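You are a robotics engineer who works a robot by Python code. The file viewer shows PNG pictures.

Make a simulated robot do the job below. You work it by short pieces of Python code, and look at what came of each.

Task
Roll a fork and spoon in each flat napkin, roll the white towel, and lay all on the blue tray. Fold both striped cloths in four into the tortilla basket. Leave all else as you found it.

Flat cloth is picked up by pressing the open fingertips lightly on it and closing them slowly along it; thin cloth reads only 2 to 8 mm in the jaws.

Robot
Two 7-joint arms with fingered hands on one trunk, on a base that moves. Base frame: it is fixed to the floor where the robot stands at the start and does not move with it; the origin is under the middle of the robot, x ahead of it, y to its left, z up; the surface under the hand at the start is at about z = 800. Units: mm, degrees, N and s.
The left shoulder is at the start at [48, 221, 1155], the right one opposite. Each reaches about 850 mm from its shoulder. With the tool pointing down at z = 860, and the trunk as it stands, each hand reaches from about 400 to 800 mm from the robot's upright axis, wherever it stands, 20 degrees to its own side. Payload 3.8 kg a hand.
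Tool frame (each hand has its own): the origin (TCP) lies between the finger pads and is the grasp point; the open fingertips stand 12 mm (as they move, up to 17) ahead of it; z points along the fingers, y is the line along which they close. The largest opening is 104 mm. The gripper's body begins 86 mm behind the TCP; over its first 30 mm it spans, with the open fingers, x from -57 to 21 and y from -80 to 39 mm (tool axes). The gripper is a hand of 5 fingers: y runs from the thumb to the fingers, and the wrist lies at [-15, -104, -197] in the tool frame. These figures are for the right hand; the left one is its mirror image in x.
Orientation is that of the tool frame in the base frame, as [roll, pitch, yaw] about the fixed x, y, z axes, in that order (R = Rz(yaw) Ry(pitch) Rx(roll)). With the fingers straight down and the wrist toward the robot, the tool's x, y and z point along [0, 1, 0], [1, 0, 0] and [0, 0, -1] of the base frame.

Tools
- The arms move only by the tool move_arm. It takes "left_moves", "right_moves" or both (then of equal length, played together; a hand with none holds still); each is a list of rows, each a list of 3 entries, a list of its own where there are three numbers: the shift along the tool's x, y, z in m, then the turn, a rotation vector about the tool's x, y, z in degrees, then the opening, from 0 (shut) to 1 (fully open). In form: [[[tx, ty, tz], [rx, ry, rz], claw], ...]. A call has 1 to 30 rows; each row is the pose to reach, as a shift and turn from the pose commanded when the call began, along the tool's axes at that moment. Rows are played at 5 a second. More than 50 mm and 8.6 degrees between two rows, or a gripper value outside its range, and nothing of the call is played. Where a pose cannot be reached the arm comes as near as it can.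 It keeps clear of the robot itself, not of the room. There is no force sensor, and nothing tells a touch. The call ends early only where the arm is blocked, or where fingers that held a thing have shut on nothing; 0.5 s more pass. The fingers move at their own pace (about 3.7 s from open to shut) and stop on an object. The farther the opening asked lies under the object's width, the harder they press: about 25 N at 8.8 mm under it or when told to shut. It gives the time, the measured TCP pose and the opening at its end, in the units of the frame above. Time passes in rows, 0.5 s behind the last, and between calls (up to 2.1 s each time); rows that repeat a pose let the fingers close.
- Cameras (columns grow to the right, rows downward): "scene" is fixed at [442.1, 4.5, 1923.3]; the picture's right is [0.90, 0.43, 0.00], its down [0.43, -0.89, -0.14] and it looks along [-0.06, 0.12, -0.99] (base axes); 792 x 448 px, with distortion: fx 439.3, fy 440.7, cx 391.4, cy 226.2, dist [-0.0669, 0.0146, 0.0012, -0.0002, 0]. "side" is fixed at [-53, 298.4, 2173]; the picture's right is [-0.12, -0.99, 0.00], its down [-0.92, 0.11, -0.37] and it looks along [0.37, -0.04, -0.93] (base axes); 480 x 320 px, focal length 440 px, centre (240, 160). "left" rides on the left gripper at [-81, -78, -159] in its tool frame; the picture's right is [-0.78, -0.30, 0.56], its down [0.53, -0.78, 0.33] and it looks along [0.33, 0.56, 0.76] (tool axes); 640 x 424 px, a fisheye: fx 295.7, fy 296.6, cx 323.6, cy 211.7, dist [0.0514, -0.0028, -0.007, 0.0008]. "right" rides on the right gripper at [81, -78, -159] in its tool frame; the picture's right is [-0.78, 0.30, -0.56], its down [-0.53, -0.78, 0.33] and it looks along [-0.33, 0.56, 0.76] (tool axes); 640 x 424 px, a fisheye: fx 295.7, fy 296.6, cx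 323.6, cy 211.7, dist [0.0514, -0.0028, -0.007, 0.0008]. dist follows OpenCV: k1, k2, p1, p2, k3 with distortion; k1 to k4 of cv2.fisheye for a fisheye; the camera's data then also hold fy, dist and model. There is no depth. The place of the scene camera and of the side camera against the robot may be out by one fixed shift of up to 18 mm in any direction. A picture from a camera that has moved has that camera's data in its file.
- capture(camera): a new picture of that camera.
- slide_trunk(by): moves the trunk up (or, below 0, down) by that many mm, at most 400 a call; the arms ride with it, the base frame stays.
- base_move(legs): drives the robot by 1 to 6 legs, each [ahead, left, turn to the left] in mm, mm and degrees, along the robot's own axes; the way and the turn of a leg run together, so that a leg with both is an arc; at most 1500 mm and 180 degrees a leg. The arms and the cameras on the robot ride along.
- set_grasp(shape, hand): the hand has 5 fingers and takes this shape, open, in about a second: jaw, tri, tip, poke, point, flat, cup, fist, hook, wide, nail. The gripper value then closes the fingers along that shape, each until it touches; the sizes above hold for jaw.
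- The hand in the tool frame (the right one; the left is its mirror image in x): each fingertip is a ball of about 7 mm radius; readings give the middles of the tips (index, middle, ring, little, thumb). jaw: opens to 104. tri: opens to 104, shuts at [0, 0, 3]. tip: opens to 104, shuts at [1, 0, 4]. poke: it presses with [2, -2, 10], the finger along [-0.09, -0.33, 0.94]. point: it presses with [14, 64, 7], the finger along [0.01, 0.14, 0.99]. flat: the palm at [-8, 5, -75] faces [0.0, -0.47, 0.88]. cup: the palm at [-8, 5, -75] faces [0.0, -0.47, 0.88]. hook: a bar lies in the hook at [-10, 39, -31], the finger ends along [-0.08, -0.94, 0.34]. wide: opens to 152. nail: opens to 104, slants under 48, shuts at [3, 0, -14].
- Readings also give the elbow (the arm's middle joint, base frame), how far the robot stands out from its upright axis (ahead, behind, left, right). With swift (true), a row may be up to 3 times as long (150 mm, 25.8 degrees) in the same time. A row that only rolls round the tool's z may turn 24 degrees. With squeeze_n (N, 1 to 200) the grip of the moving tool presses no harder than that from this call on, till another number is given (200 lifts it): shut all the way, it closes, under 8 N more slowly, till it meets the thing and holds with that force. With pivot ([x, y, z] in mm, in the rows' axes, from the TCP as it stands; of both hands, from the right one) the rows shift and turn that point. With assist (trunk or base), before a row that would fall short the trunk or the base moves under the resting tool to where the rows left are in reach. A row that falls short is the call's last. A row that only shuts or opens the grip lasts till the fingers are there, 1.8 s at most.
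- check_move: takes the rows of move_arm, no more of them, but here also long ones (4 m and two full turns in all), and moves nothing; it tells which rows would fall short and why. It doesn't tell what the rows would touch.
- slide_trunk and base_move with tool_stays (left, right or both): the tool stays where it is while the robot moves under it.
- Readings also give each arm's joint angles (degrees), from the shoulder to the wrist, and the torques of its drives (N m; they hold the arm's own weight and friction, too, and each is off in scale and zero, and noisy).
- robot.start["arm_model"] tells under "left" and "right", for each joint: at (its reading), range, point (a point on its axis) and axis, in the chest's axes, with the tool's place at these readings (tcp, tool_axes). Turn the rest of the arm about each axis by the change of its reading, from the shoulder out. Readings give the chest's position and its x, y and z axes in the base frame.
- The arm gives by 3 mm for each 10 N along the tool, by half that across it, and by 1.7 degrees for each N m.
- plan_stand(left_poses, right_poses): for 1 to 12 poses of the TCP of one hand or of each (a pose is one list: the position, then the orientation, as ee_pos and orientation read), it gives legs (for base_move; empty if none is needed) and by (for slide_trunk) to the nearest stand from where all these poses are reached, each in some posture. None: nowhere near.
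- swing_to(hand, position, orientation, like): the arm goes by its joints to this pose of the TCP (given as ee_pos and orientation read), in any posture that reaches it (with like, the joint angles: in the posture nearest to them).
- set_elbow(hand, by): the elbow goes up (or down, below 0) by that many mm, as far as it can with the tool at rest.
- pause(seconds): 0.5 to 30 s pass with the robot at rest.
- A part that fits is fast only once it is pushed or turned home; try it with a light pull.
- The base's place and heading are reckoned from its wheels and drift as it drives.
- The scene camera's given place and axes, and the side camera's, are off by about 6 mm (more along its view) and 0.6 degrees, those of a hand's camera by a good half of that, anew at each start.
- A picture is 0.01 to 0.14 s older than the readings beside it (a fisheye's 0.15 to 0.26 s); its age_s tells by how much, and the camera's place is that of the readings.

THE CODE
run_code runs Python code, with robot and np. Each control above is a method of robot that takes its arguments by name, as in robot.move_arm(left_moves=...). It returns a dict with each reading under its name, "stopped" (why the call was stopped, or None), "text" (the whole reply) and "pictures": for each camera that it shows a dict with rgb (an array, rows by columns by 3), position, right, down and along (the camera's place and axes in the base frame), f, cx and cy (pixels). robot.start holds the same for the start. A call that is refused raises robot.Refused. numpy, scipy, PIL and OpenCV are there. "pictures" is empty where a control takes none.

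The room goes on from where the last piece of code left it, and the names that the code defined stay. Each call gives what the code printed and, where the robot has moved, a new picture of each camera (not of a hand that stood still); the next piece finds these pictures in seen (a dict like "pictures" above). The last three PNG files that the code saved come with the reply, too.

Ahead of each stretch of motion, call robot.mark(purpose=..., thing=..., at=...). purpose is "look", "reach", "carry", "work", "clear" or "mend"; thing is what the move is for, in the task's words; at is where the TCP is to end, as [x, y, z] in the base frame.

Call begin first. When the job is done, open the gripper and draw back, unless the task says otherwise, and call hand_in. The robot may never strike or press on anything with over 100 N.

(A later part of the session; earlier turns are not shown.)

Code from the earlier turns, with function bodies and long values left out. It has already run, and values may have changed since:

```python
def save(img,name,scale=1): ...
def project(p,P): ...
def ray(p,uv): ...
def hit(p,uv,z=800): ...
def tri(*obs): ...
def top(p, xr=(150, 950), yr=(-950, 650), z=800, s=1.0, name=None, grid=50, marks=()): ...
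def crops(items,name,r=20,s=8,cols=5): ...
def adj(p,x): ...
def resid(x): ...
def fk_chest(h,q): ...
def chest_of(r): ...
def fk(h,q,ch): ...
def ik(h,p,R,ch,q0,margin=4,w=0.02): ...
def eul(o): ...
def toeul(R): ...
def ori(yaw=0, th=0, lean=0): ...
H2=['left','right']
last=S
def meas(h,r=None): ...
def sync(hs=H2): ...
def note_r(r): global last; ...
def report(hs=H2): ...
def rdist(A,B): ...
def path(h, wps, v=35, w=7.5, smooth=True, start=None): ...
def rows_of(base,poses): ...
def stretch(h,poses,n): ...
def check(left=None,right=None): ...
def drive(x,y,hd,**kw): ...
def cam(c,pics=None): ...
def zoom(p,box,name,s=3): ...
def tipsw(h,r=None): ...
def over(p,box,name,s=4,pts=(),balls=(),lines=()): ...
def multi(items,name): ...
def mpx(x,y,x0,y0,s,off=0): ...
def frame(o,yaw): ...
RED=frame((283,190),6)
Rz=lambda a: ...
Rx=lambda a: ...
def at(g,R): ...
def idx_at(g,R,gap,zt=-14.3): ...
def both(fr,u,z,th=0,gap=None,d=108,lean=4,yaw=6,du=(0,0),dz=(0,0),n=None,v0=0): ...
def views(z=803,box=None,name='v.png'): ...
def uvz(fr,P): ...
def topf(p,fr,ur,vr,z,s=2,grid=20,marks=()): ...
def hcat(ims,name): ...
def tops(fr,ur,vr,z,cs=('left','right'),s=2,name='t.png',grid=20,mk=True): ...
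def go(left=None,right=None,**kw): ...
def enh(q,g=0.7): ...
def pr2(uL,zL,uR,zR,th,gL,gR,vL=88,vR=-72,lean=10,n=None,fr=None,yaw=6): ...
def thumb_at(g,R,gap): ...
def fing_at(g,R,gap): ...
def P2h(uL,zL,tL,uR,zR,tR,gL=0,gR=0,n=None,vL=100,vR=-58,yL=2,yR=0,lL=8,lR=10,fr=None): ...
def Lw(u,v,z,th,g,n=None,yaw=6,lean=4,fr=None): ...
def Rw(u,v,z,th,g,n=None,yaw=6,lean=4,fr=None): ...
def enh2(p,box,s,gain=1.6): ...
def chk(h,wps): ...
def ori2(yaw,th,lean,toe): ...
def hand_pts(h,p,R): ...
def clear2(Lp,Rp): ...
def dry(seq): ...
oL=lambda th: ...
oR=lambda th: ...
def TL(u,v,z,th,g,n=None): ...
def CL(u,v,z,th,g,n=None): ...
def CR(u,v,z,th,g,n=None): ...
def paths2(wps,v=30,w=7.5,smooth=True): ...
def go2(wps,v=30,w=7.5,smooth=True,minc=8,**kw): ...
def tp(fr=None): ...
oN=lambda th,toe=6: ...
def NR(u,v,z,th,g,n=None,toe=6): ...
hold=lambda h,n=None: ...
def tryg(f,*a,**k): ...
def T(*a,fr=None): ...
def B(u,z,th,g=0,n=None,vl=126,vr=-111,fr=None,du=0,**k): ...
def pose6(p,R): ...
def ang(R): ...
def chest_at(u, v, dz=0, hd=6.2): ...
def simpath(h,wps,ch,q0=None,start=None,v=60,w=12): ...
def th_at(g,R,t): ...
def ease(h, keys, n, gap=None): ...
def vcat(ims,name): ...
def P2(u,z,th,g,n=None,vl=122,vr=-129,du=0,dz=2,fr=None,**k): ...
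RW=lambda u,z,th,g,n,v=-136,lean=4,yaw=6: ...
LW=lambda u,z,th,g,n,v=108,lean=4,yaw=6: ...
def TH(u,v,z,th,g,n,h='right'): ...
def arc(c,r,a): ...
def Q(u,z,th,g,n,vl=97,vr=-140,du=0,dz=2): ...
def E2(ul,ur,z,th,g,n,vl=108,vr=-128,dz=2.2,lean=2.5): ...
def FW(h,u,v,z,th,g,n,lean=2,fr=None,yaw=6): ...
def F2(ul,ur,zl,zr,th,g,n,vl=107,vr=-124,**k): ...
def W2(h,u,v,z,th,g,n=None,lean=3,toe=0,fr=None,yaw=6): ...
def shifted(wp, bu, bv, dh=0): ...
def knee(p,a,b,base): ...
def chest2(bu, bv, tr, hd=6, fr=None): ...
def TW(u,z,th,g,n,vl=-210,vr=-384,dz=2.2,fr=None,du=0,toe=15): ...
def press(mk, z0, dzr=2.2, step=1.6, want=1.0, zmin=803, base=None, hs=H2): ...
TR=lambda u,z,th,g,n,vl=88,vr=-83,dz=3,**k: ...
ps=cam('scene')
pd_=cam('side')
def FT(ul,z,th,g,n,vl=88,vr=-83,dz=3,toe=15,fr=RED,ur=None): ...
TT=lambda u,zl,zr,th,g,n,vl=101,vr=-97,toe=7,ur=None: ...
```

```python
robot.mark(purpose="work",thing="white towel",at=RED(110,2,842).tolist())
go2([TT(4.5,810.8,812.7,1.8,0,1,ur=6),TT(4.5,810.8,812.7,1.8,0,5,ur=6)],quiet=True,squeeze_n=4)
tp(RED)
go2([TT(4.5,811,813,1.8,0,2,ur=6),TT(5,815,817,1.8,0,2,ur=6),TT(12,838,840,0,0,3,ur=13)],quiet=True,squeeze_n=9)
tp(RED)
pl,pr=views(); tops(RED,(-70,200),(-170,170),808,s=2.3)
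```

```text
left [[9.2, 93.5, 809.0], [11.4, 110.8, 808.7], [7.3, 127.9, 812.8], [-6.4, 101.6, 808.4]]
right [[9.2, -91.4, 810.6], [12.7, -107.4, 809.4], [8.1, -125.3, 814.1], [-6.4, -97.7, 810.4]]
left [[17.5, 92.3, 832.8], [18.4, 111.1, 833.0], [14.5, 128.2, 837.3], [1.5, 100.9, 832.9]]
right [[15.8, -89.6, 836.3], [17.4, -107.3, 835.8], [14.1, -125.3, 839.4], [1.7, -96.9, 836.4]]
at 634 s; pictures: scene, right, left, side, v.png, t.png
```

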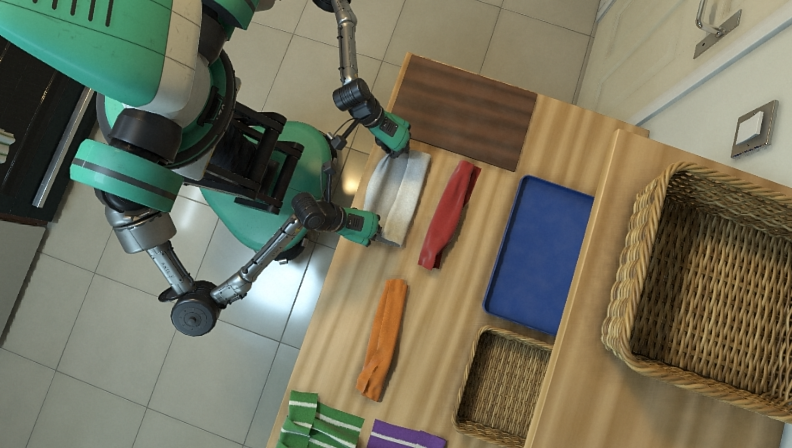

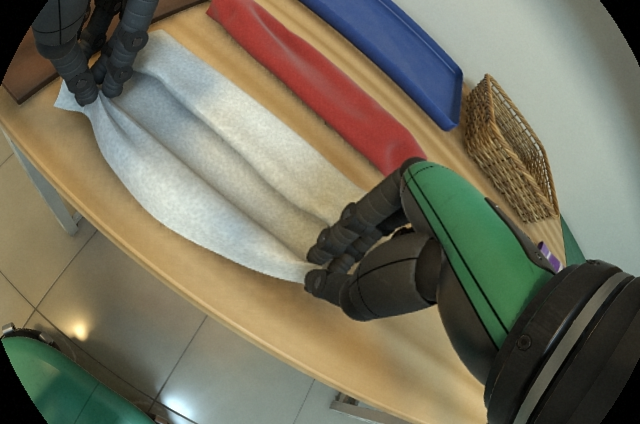

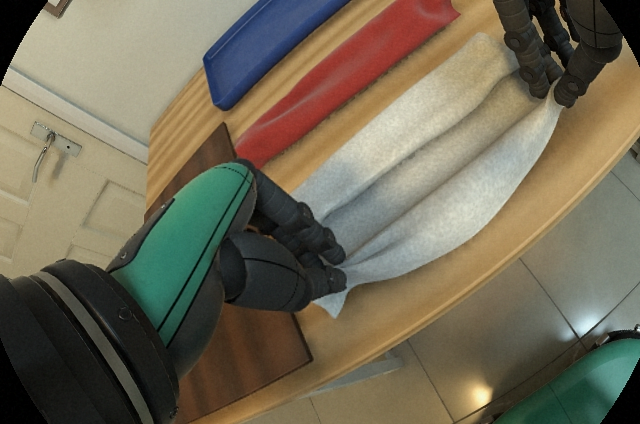

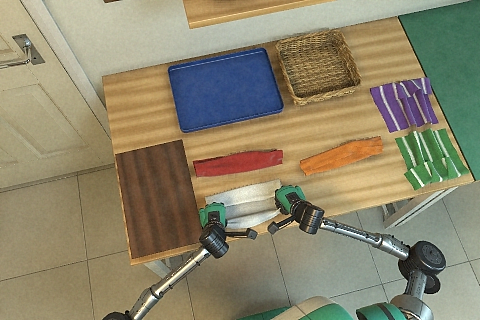

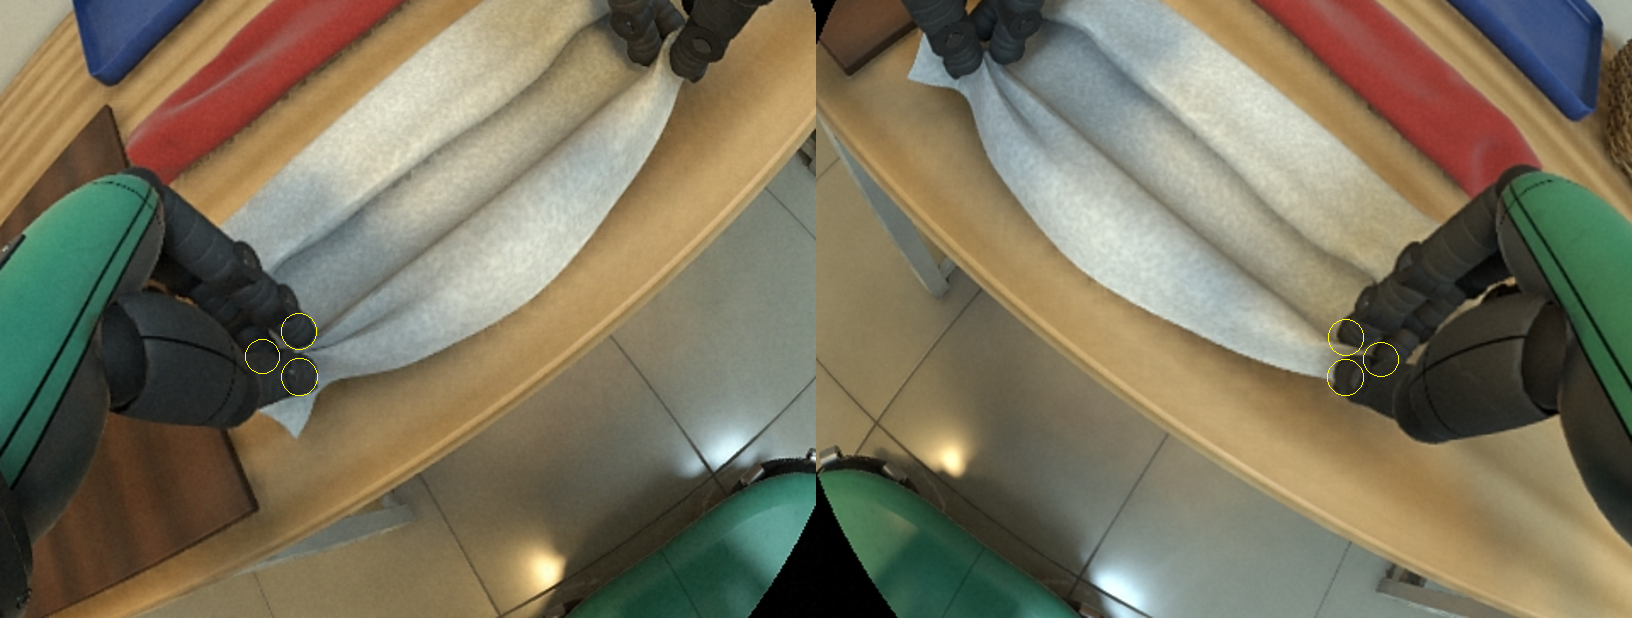

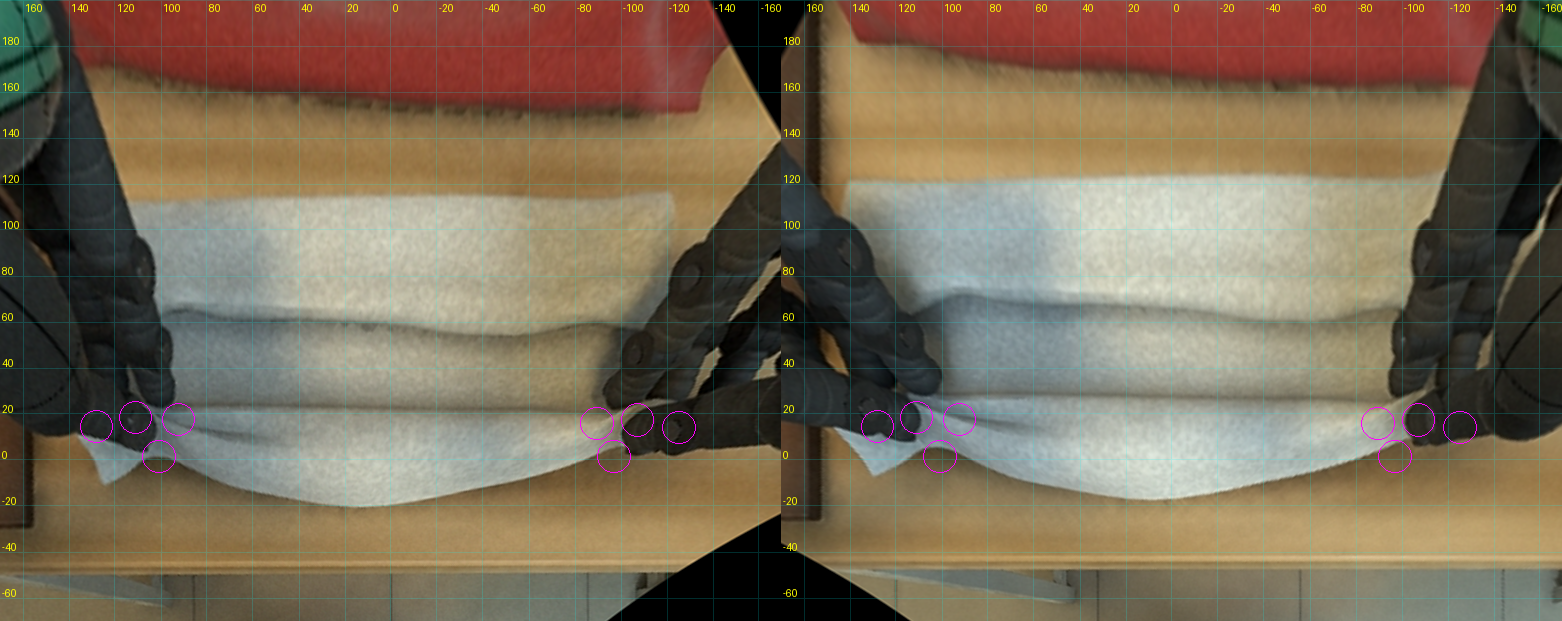

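```python
go2([TT(32,858,860,-4,0,3),TT(60,865,867,-10,0,3),TT(86,854,856,-16,0,3),TT(100,838,840,-20,0,3)],quiet=True,squeeze_n=9)
tp(RED)
pl,pr=views(); tops(RED,(-20,200),(-170,170),820,s=2.3)
```

```text
left [[103.8, 91.8, 831.2], [104.8, 110.6, 831.0], [102.6, 127.7, 836.3], [89.1, 100.6, 837.1]]
right [[103.4, -90.6, 835.2], [103.6, -107.8, 833.8], [101.7, -125.7, 838.4], [88.1, -97.9, 840.2]]
at 637 s; pictures: scene, right, left, side, v.png, t.png
```

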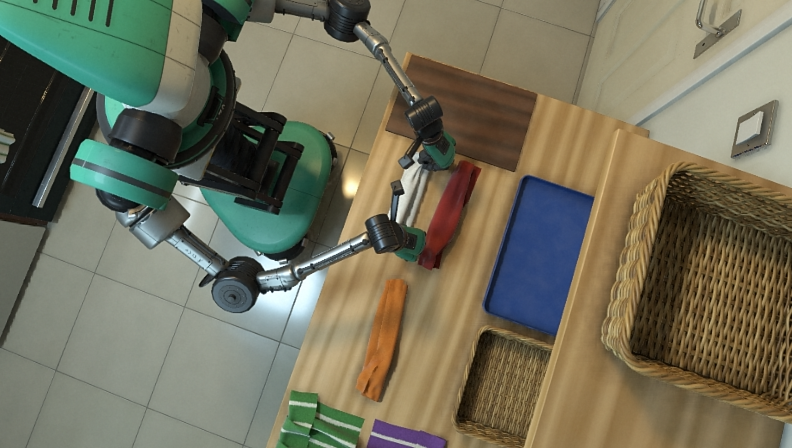

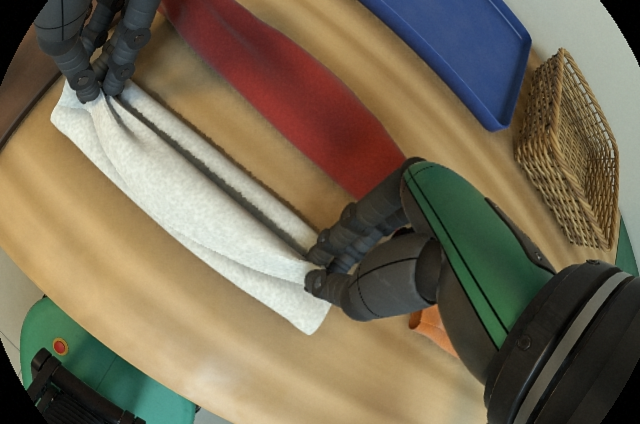

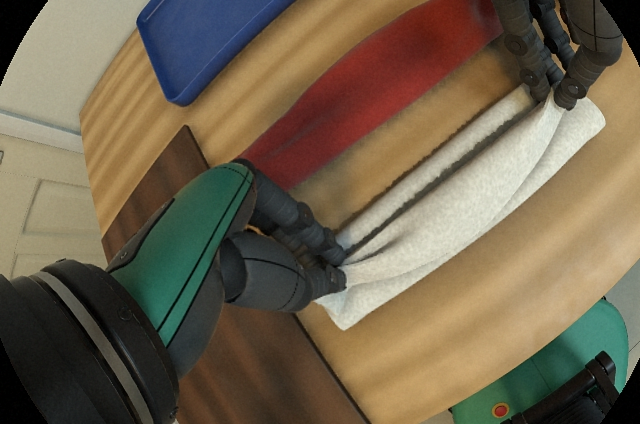

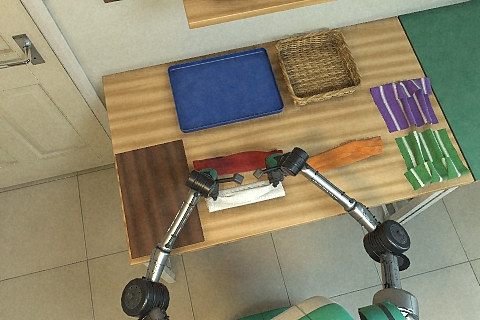

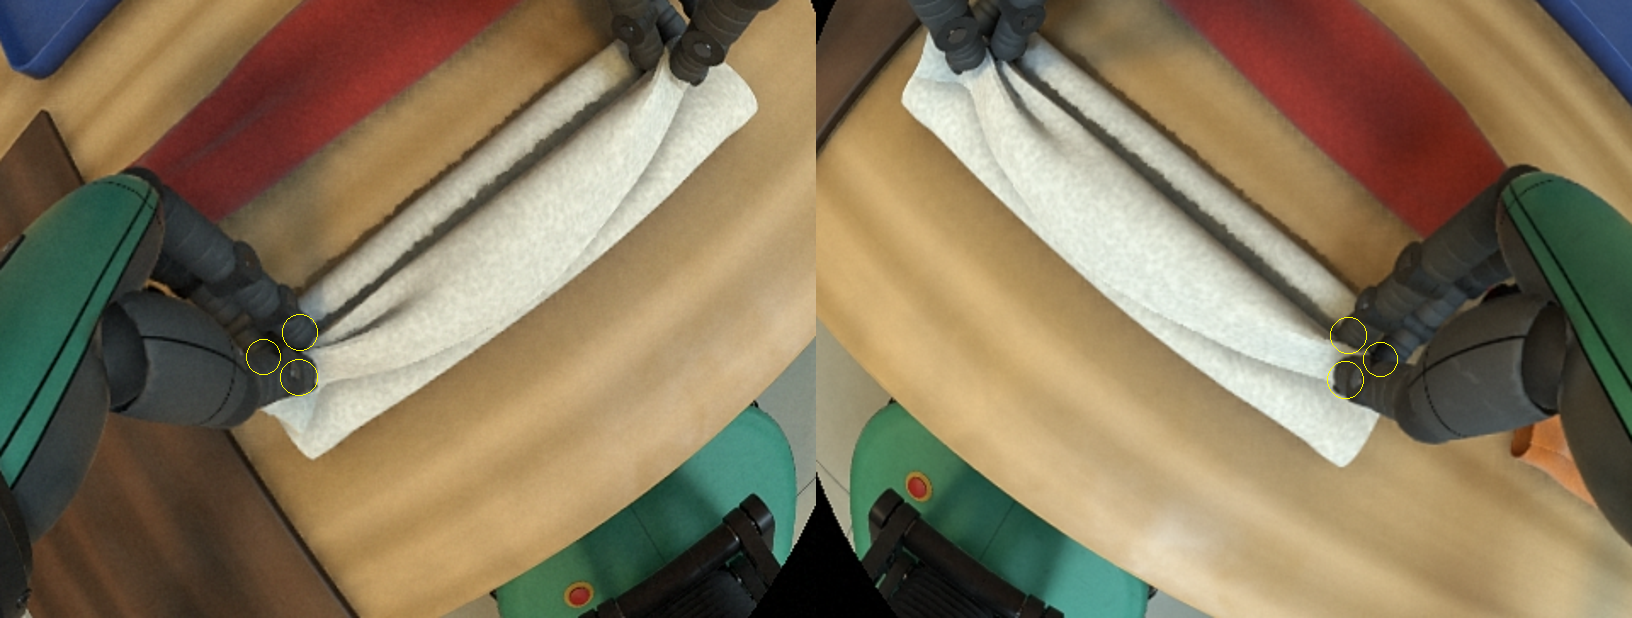

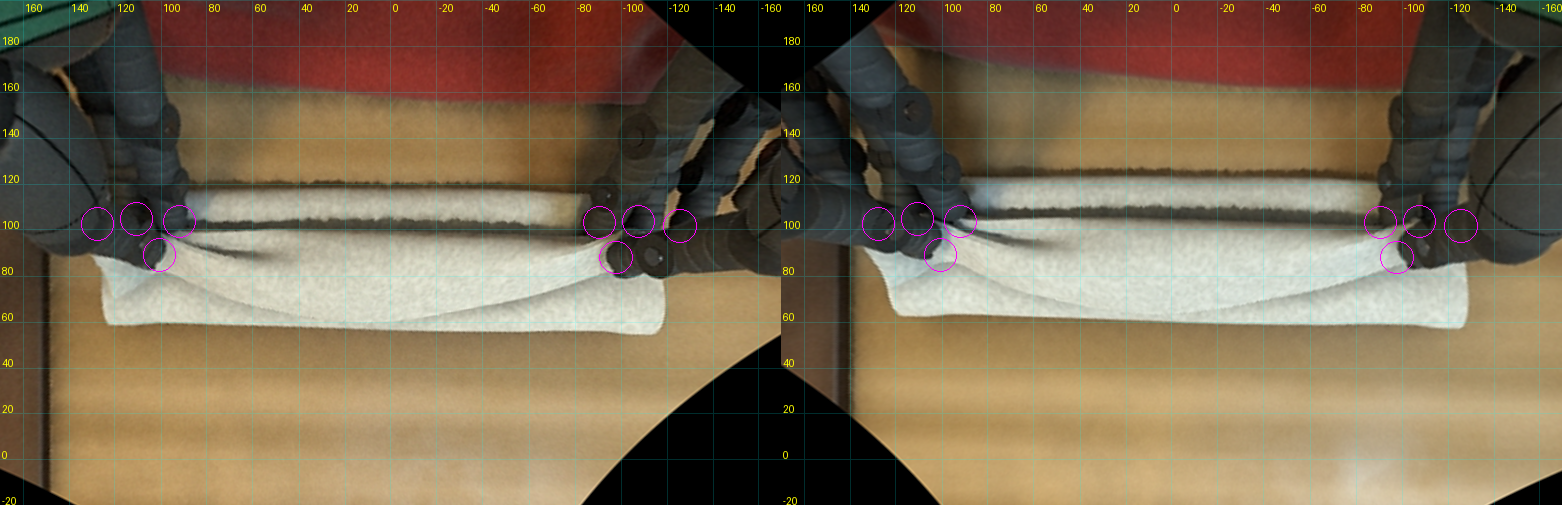

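```python
def TH2(u,z,th,g,n,vl=101,vr=-97,dz=2,toe=7,fr=RED,ur=None):
    out=[]
    for h,uu,v,zz,ln in (('left',u,vl,z,1.5),('right',u if ur is None else ur,vr,z+dz,2.5)):
        s=1 if h=='left' else -1; R=ori2(6,th,s*ln,-s*toe); out.append((thumb_at(fr(uu,v,zz),R,g),R,g,n))
    return out
go2([TH2(90,836,-10,10,2),TH2(86,839,4,26,3),TH2(70,848,14,30,3,vl=88,vr=-88,toe=14)],quiet=True,squeeze_n=9)
tp(RED)
pl,pr=views(); tops(RED,(-20,200),(-170,170),820,s=2.3)
```

```text
Traceback (most recent call last):
  File "code258", line 6, in <module>
    go2([TH2(90,836,-10,10,2),TH2(86,839,4,26,3),TH2(70,848,14,30,3,vl=88,vr=-88,toe=14)],quiet=True,squeeze_n=9)
    ~~~^^^^^^^^^^^^^^^^^^^^^^^^^^^^^^^^^^^^^^^^^^^^^^^^^^^^^^^^^^^^^^^^^^^^^^^^^^^^^^^^^^^^^^^^^^^^^^^^^^^^^^^^^^
  File "code110", line 11, in go2
    if c<minc: raise Exception('hands too close %.0f; nothing moved'%c)
               ^^^^^^^^^^^^^^^^^^^^^^^^^^^^^^^^^^^^^^^^^^^^^^^^^^^^^^^^
Exception: hands too close 4; nothing moved
at 637 s; pictures: none, as the robot has not moved
```

```python
go2([TH2(90,836,-10,10,2,vl=102,vr=-99,toe=8),TH2(86,839,4,26,3,vl=103,vr=-100,toe=11),TH2(70,848,14,30,3,vl=92,vr=-92,toe=19)],quiet=True,squeeze_n=9)
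tp(RED)
pl,pr=views(); tops(RED,(-20,200),(-170,170),820,s=2.3)
```

```text
left [[109.5, 70.6, 857.7], [114.5, 87.1, 857.9], [119.0, 103.2, 862.5], [70.7, 91.3, 848.2]]
right [[108.8, -72.9, 858.9], [114.1, -88.9, 859.9], [119.0, -105.0, 864.9], [70.1, -92.4, 850.1]]
at 639 s; pictures: scene, right, left, side, v.png, t.png
```

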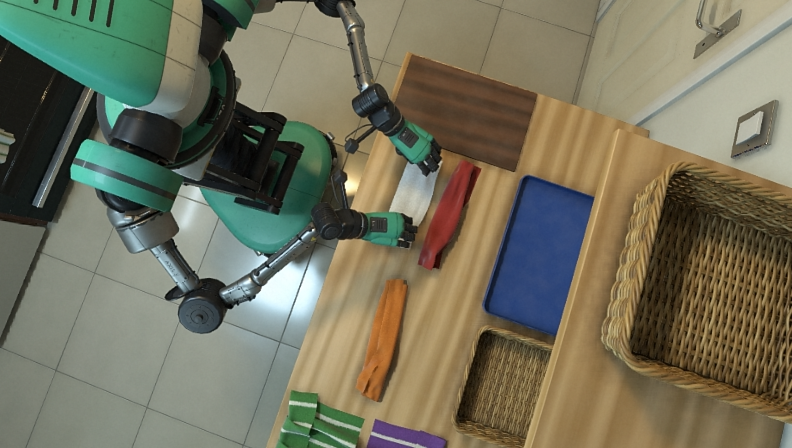

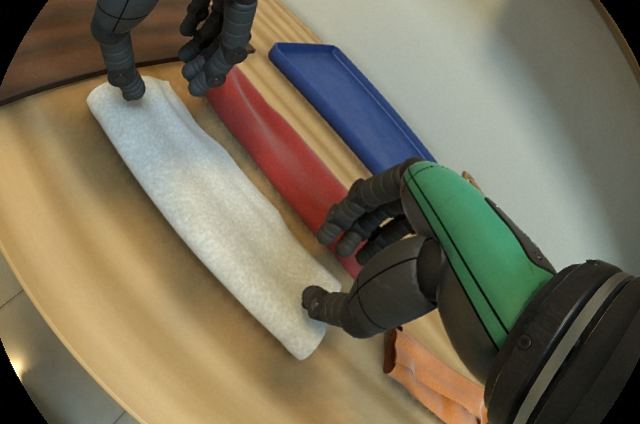

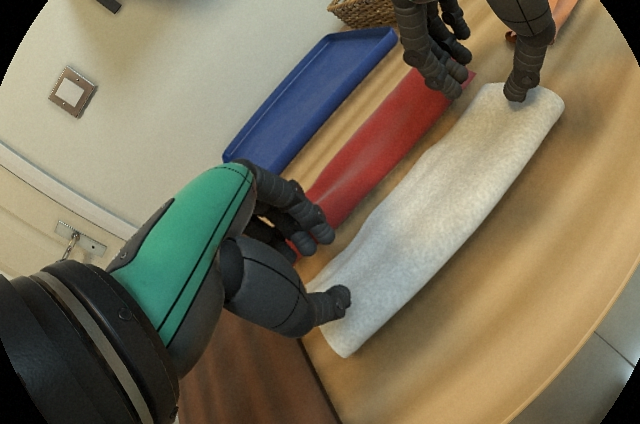

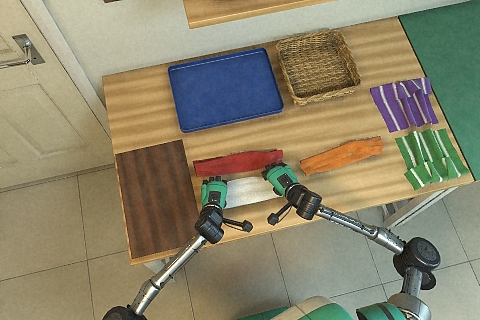

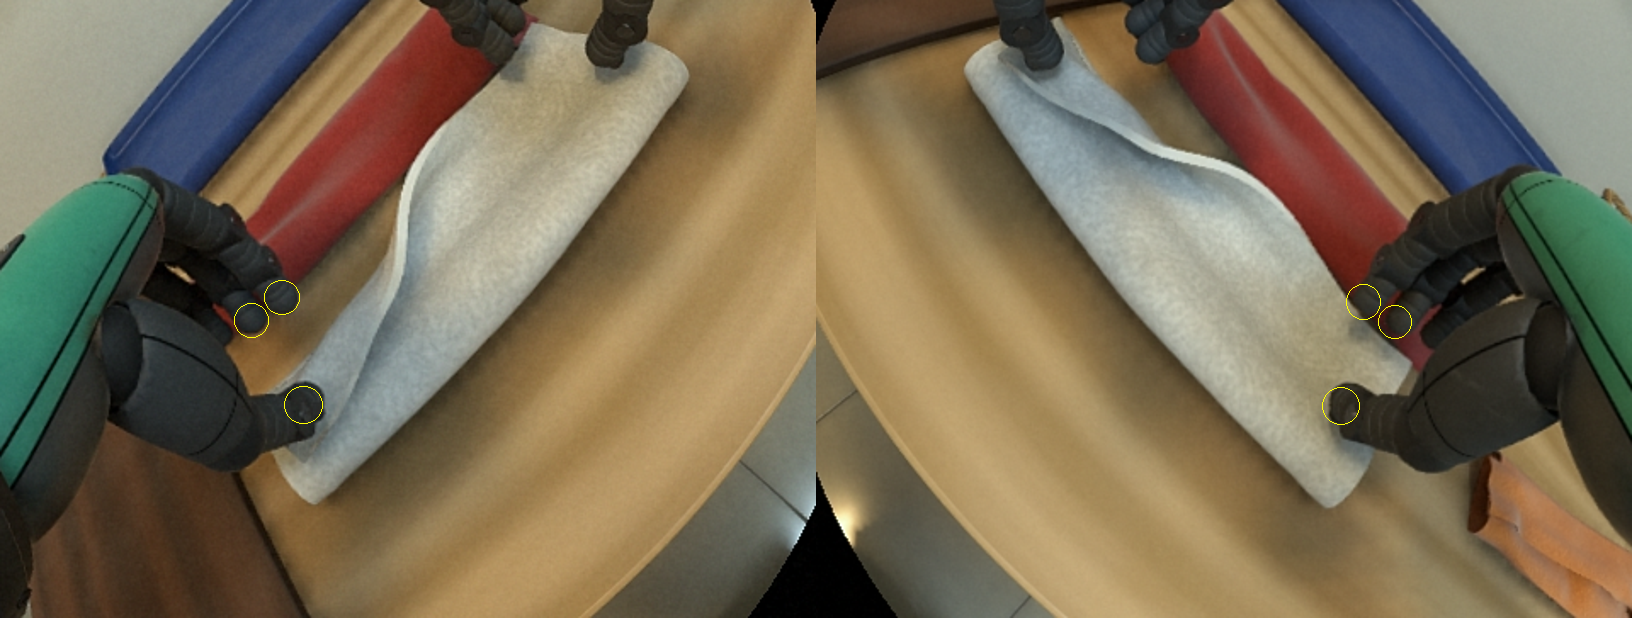

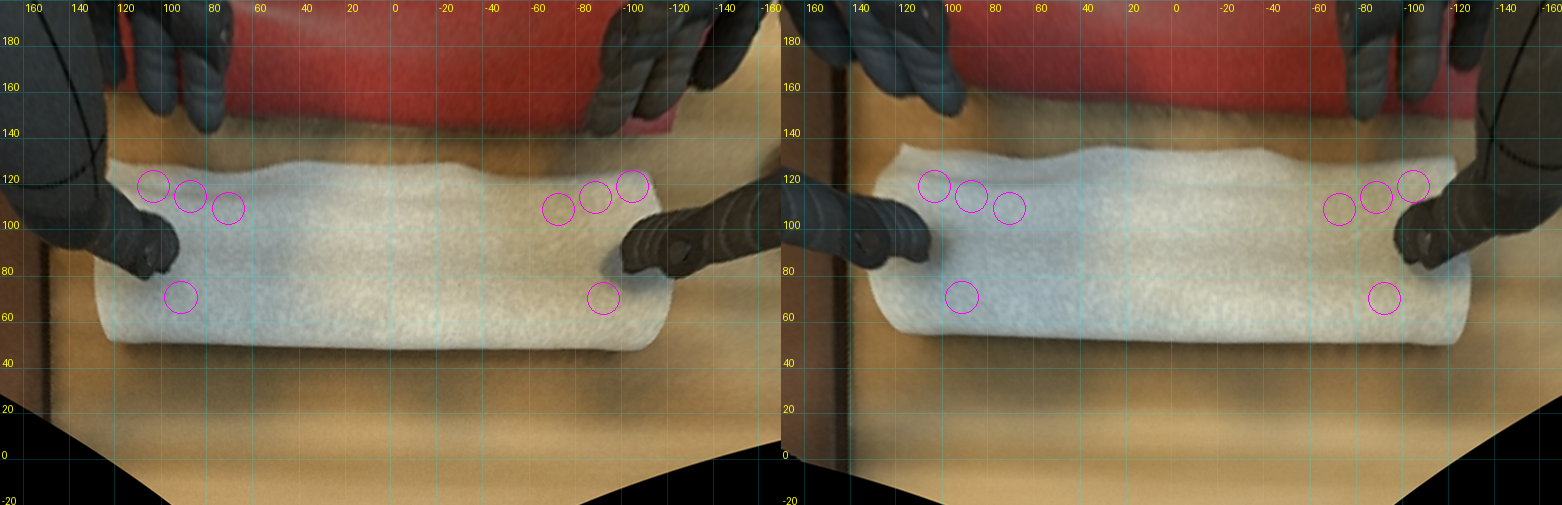

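```python
pl=cam('left'); pr=cam('right'); ps=cam('scene'); pd_=cam('side')
hcat([topf(q,RED,(20,680),(-230,230),818,1.3,40) for q in (pl,pr,pd_)],'t.png')
hcat([enh2(pl,(470,60,590,170),6),enh2(pr,(70,50,200,160),6)],'z.png')
zoom(pd_,(155,35,300,140),'z2.png',8)
```

```text
at 639 s; pictures: t.png, z.png, z2.png
```

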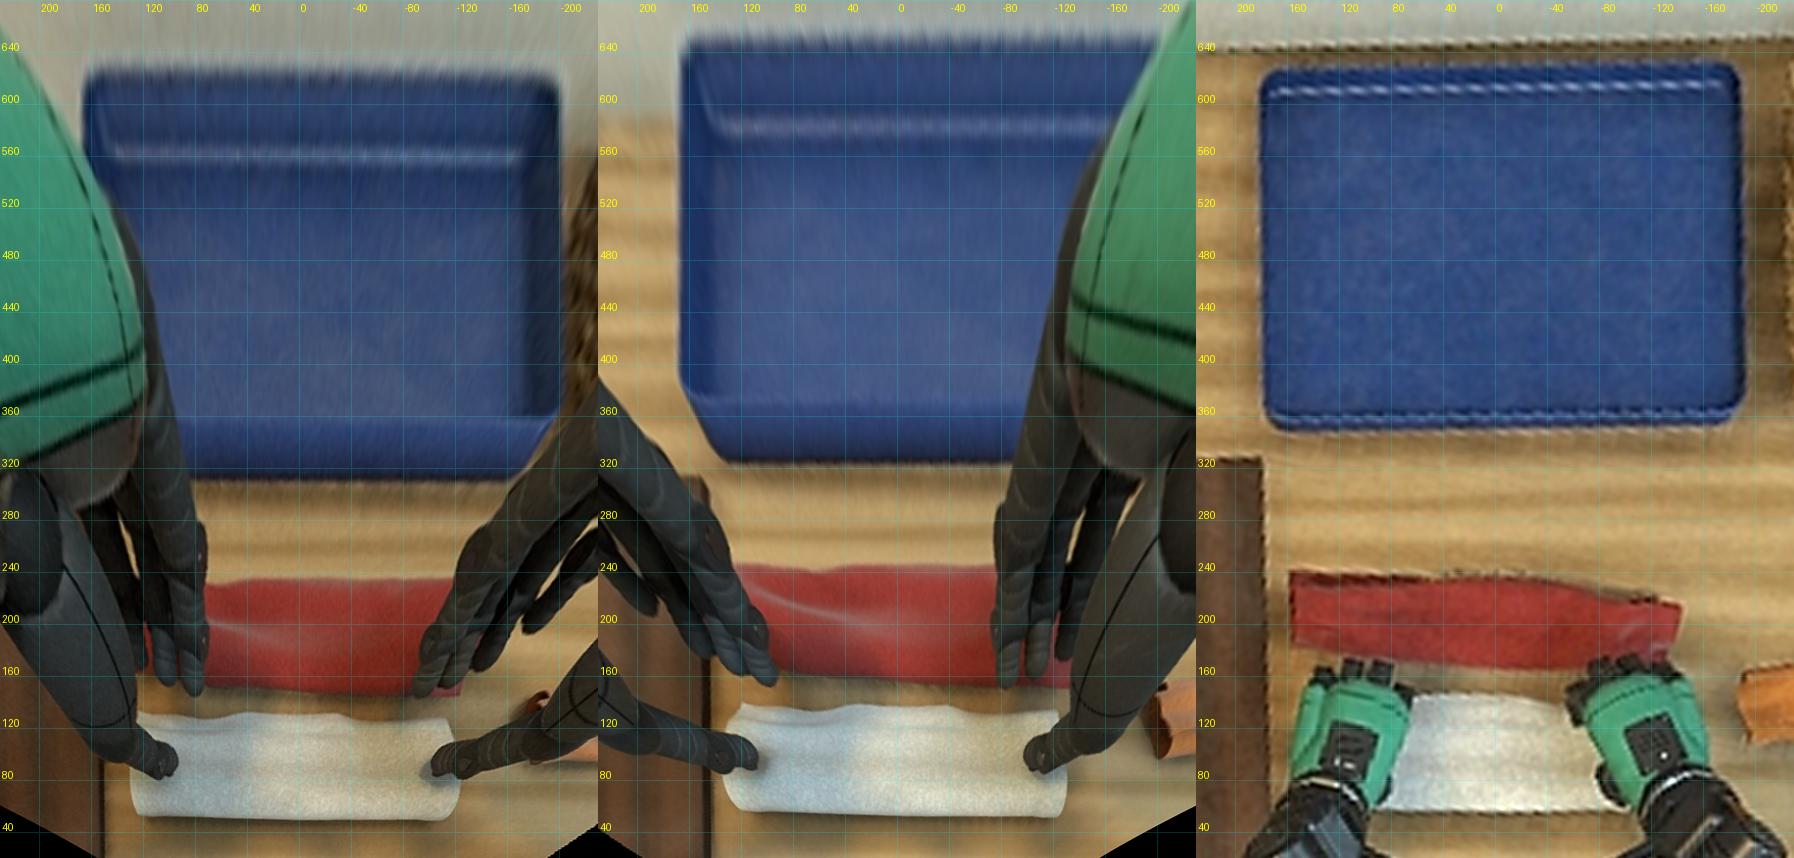

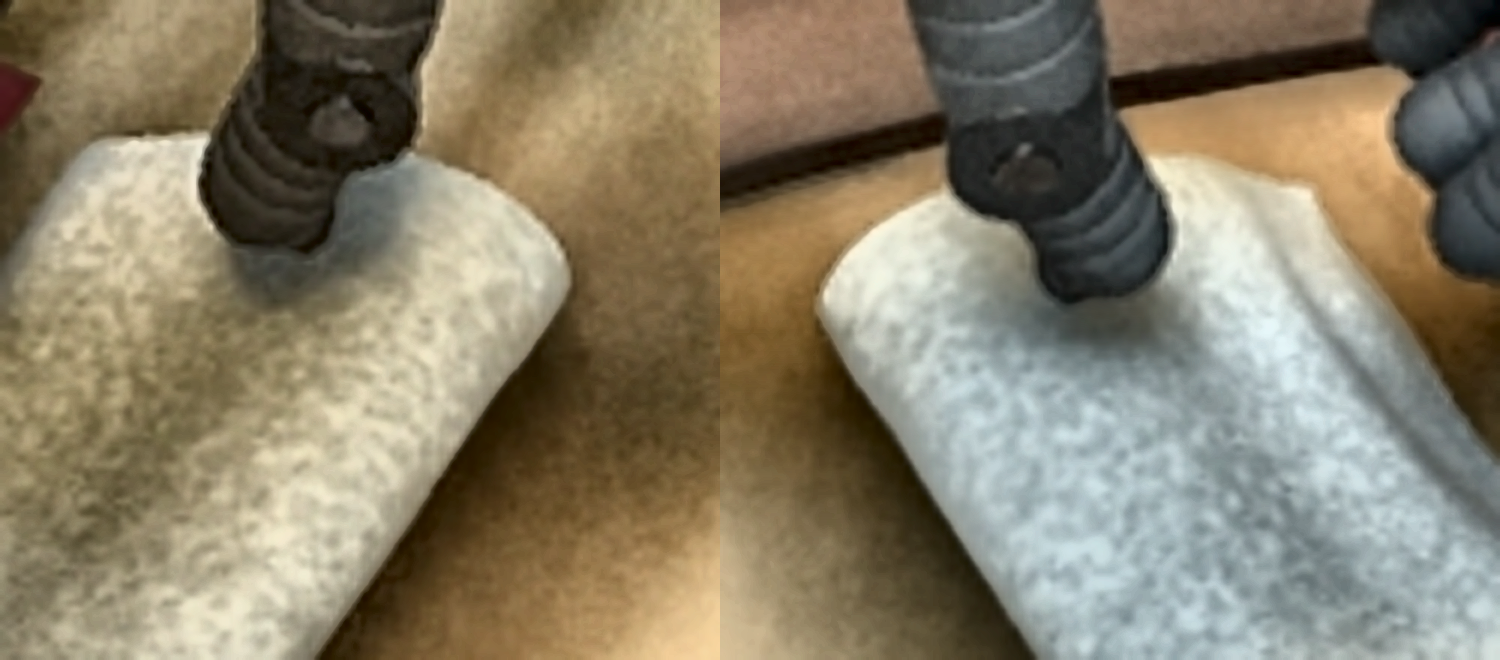

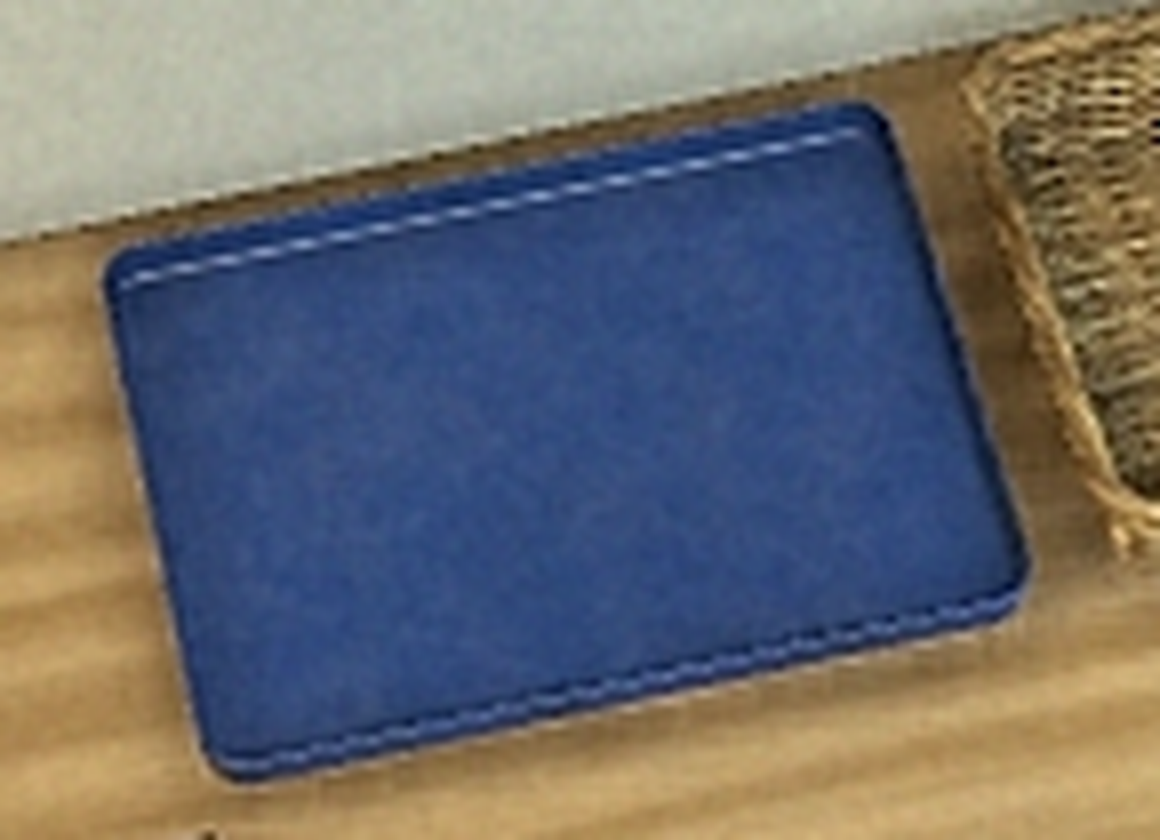

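```python
for bu,tr in [(-230,-40),(-245,-40),(-260,-40)]:
  ch=chest2(bu,5,tr,fr=RED)
  for th in (5,15,25):
    out=[]
    for i,h in enumerate(H2):
      K=lambda u,z,th,toe=8: TW(u,z,th,0,None,vl=98,vr=-102,fr=RED,toe=toe)[i]
      w,mm,o=simpath(h,[K(540,870,th),K(580,816,th)],ch,start=list(K(bu+575,880,5))[:3])
      out.append((round(w,1),o[-1][0][3]))
    print(bu,th,out)
  out=[]
  for i,h in enumerate(H2):
      K=lambda u,z,th: TW(u,z,th,0,None,vl=135,vr=-128,fr=RED,toe=0)[i]
      w,mm,o=simpath(h,[K(200,870,0),K(195,812,0)],ch,start=list(K(400,880,5))[:3])
      out.append((round(w,1),max(q[3] for q,e in o)))
  print(' red',out)
```

```text
-230 5 [(np.float64(15.1), np.float64(11.0)), (np.float64(13.6), np.float64(11.0))]
-230 15 [(np.float64(0.0), np.float64(25.0)), (np.float64(0.0), np.float64(28.0))]
-230 25 [(np.float64(0.0), np.float64(42.0)), (np.float64(0.0), np.float64(44.0))]
 red [(np.float64(0.0), np.float64(139.0)), (np.float64(0.0), np.float64(140.0))]
-245 5 [(np.float64(26.1), np.float64(11.0)), (np.float64(24.5), np.float64(11.0))]
-245 15 [(np.float64(7.8), np.float64(11.0)), (np.float64(6.1), np.float64(11.0))]
-245 25 [(np.float64(0.0), np.float64(30.0)), (np.float64(0.0), np.float64(33.0))]
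 red [(np.float64(0.0), np.float64(136.0)), (np.float64(0.0), np.float64(137.0))]
-260 5 [(np.float64(37.3), np.float64(11.0)), (np.float64(35.7), np.float64(11.0))]
-260 15 [(np.float64(19.7), np.float64(11.0)), (np.float64(18.0), np.float64(11.0))]
-260 25 [(np.float64(4.9), np.float64(11.0)), (np.float64(2.9), np.float64(11.0))]
 red [(np.float64(0.0), np.float64(133.0)), (np.float64(0.0), np.float64(134.0))]
at 639 s; pictures: none, as the robot has not moved
```

```python
robot.mark(purpose="reach",thing="white towel",at=RED(84,2,814).tolist())
TT=lambda u,zl,zr,th,g,n,vl=101,vr=-97,toe=8,ur=None: [TR(u,zl,th,g,n,vl=vl,toe=toe)[0],TR(u if ur is None else ur,zr,th,g,n,vr=vr,dz=0,toe=toe)[1]]
go2([TT(85,852,854,5,72,4,vl=95,vr=-92,toe=12),TT(84,832,834,2,74,2,toe=10),TT(83,814,816,2,74,3,toe=9,ur=81)],quiet=True,squeeze_n=4)
tp(RED); report()
pl,pr=views()
```

```text
left [[125.1, 87.3, 811.3], [128.1, 103.8, 811.6], [132.3, 120.9, 814.5], [40.3, 107.0, 809.5]]
right [[125.0, -85.2, 813.8], [127.6, -101.8, 813.3], [129.9, -118.1, 816.5], [37.6, -105.1, 811.0]]
left t 641.5 pos [355.5 298.2 814. ] err [ 0.5 -0.9  0. ] rot err [ 0.1  0.2 -0.2] gap 71.8 
   q [59.8, 37.8, -58.7, 104.8, 33.0, -72.8, 48.1] elb [13.9, 553.1, 961.8] 
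   tq [13.99, 1.87, 7.31, 3.46, -0.59, 0.39, -0.03] 
   tips [[-5.8, 43.1, 4.2], [10.9, 43.4, 3.6], [28.4, 44.9, 0.4], [43.0, 46.4, -13.5], [0.1, -43.8, 3.1]]
right t 641.5 pos [374.2 101.2 816. ] err [ 0.5 -0.8  0. ] rot err [-0.2 -0.1  0.1] gap 74.1 
   q [56.9, 40.2, -55.1, 106.6, 33.9, -72.1, 46.4] elb [84.9, -214.9, 959.0] 
   tq [9.2, 3.02, 9.07, 1.71, -0.61, 0.15, 0.03] 
   tips [[5.4, 44.9, 4.0], [-11.4, 44.8, 3.9], [-27.7, 44.6, 0.1], [-41.4, 42.6, -12.8], [-0.3, -44.6, 3.4]]
at 641 s; pictures: scene, right, left, side, v.png
```

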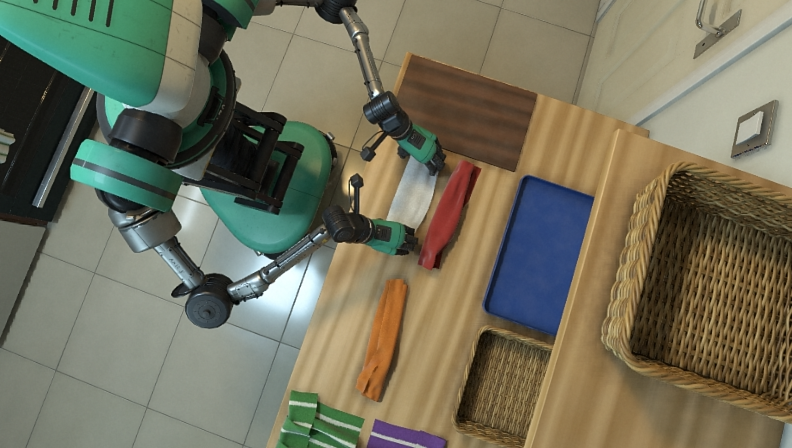

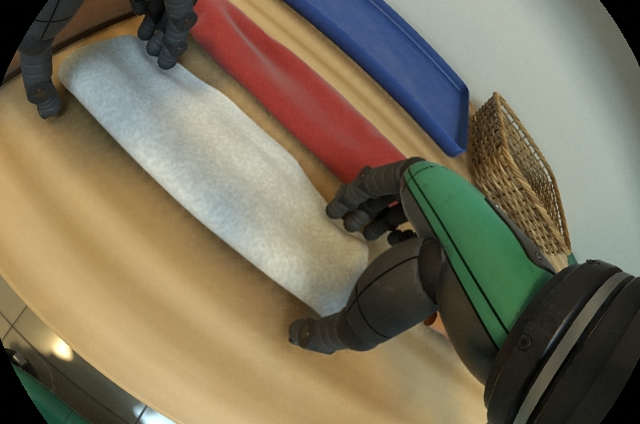

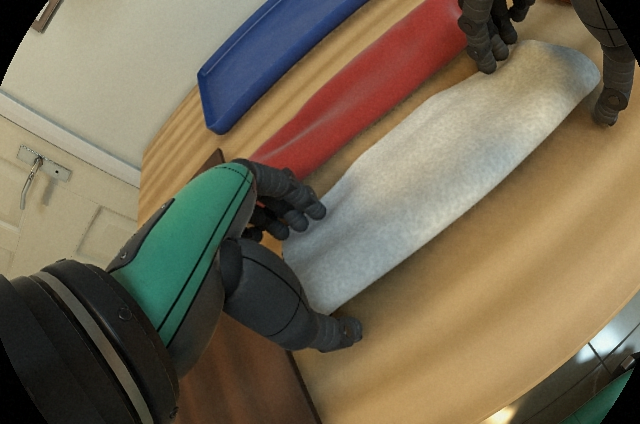

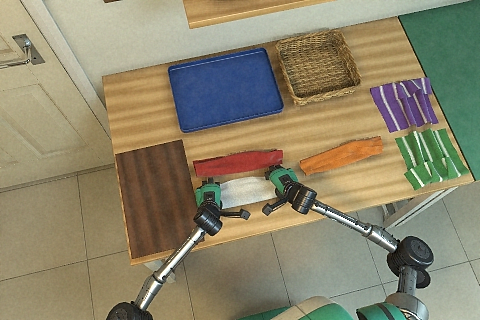

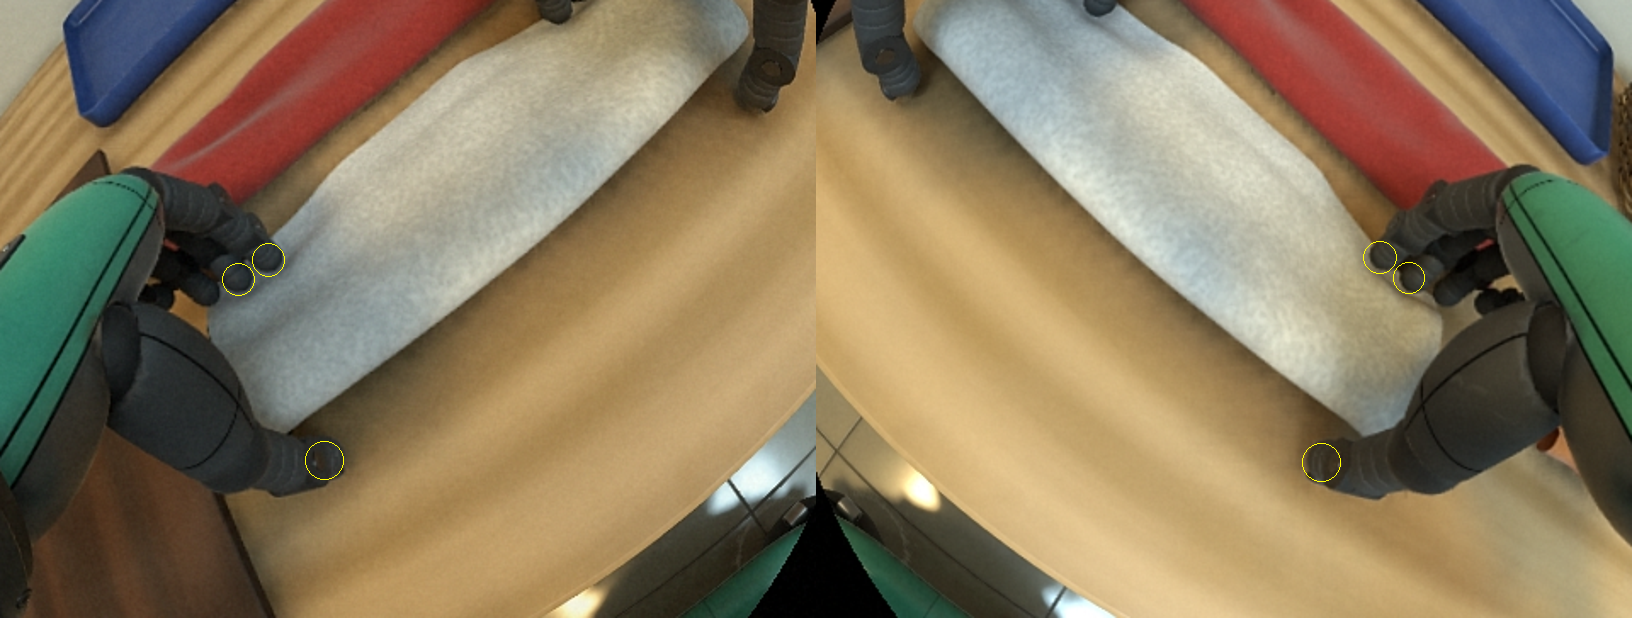

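```python
go2([TT(85,813,815,2,18,1,toe=9,ur=83),TT(85,813,815,2,18,6,toe=9,ur=83)],quiet=True,squeeze_n=4)
tp(RED); print(last['left_finger_gap'],last['right_finger_gap'])
pl,pr=views()
```

```text
left [[101.5, 91.1, 809.4], [104.0, 107.4, 809.5], [101.8, 125.2, 811.3], [68.4, 101.2, 811.1]]
right [[96.3, -88.8, 812.2], [98.6, -106.2, 811.2], [98.3, -123.9, 815.0], [64.3, -99.2, 813.1]]
20.5 19.4
at 643 s; pictures: scene, right, left, side, v.png
```

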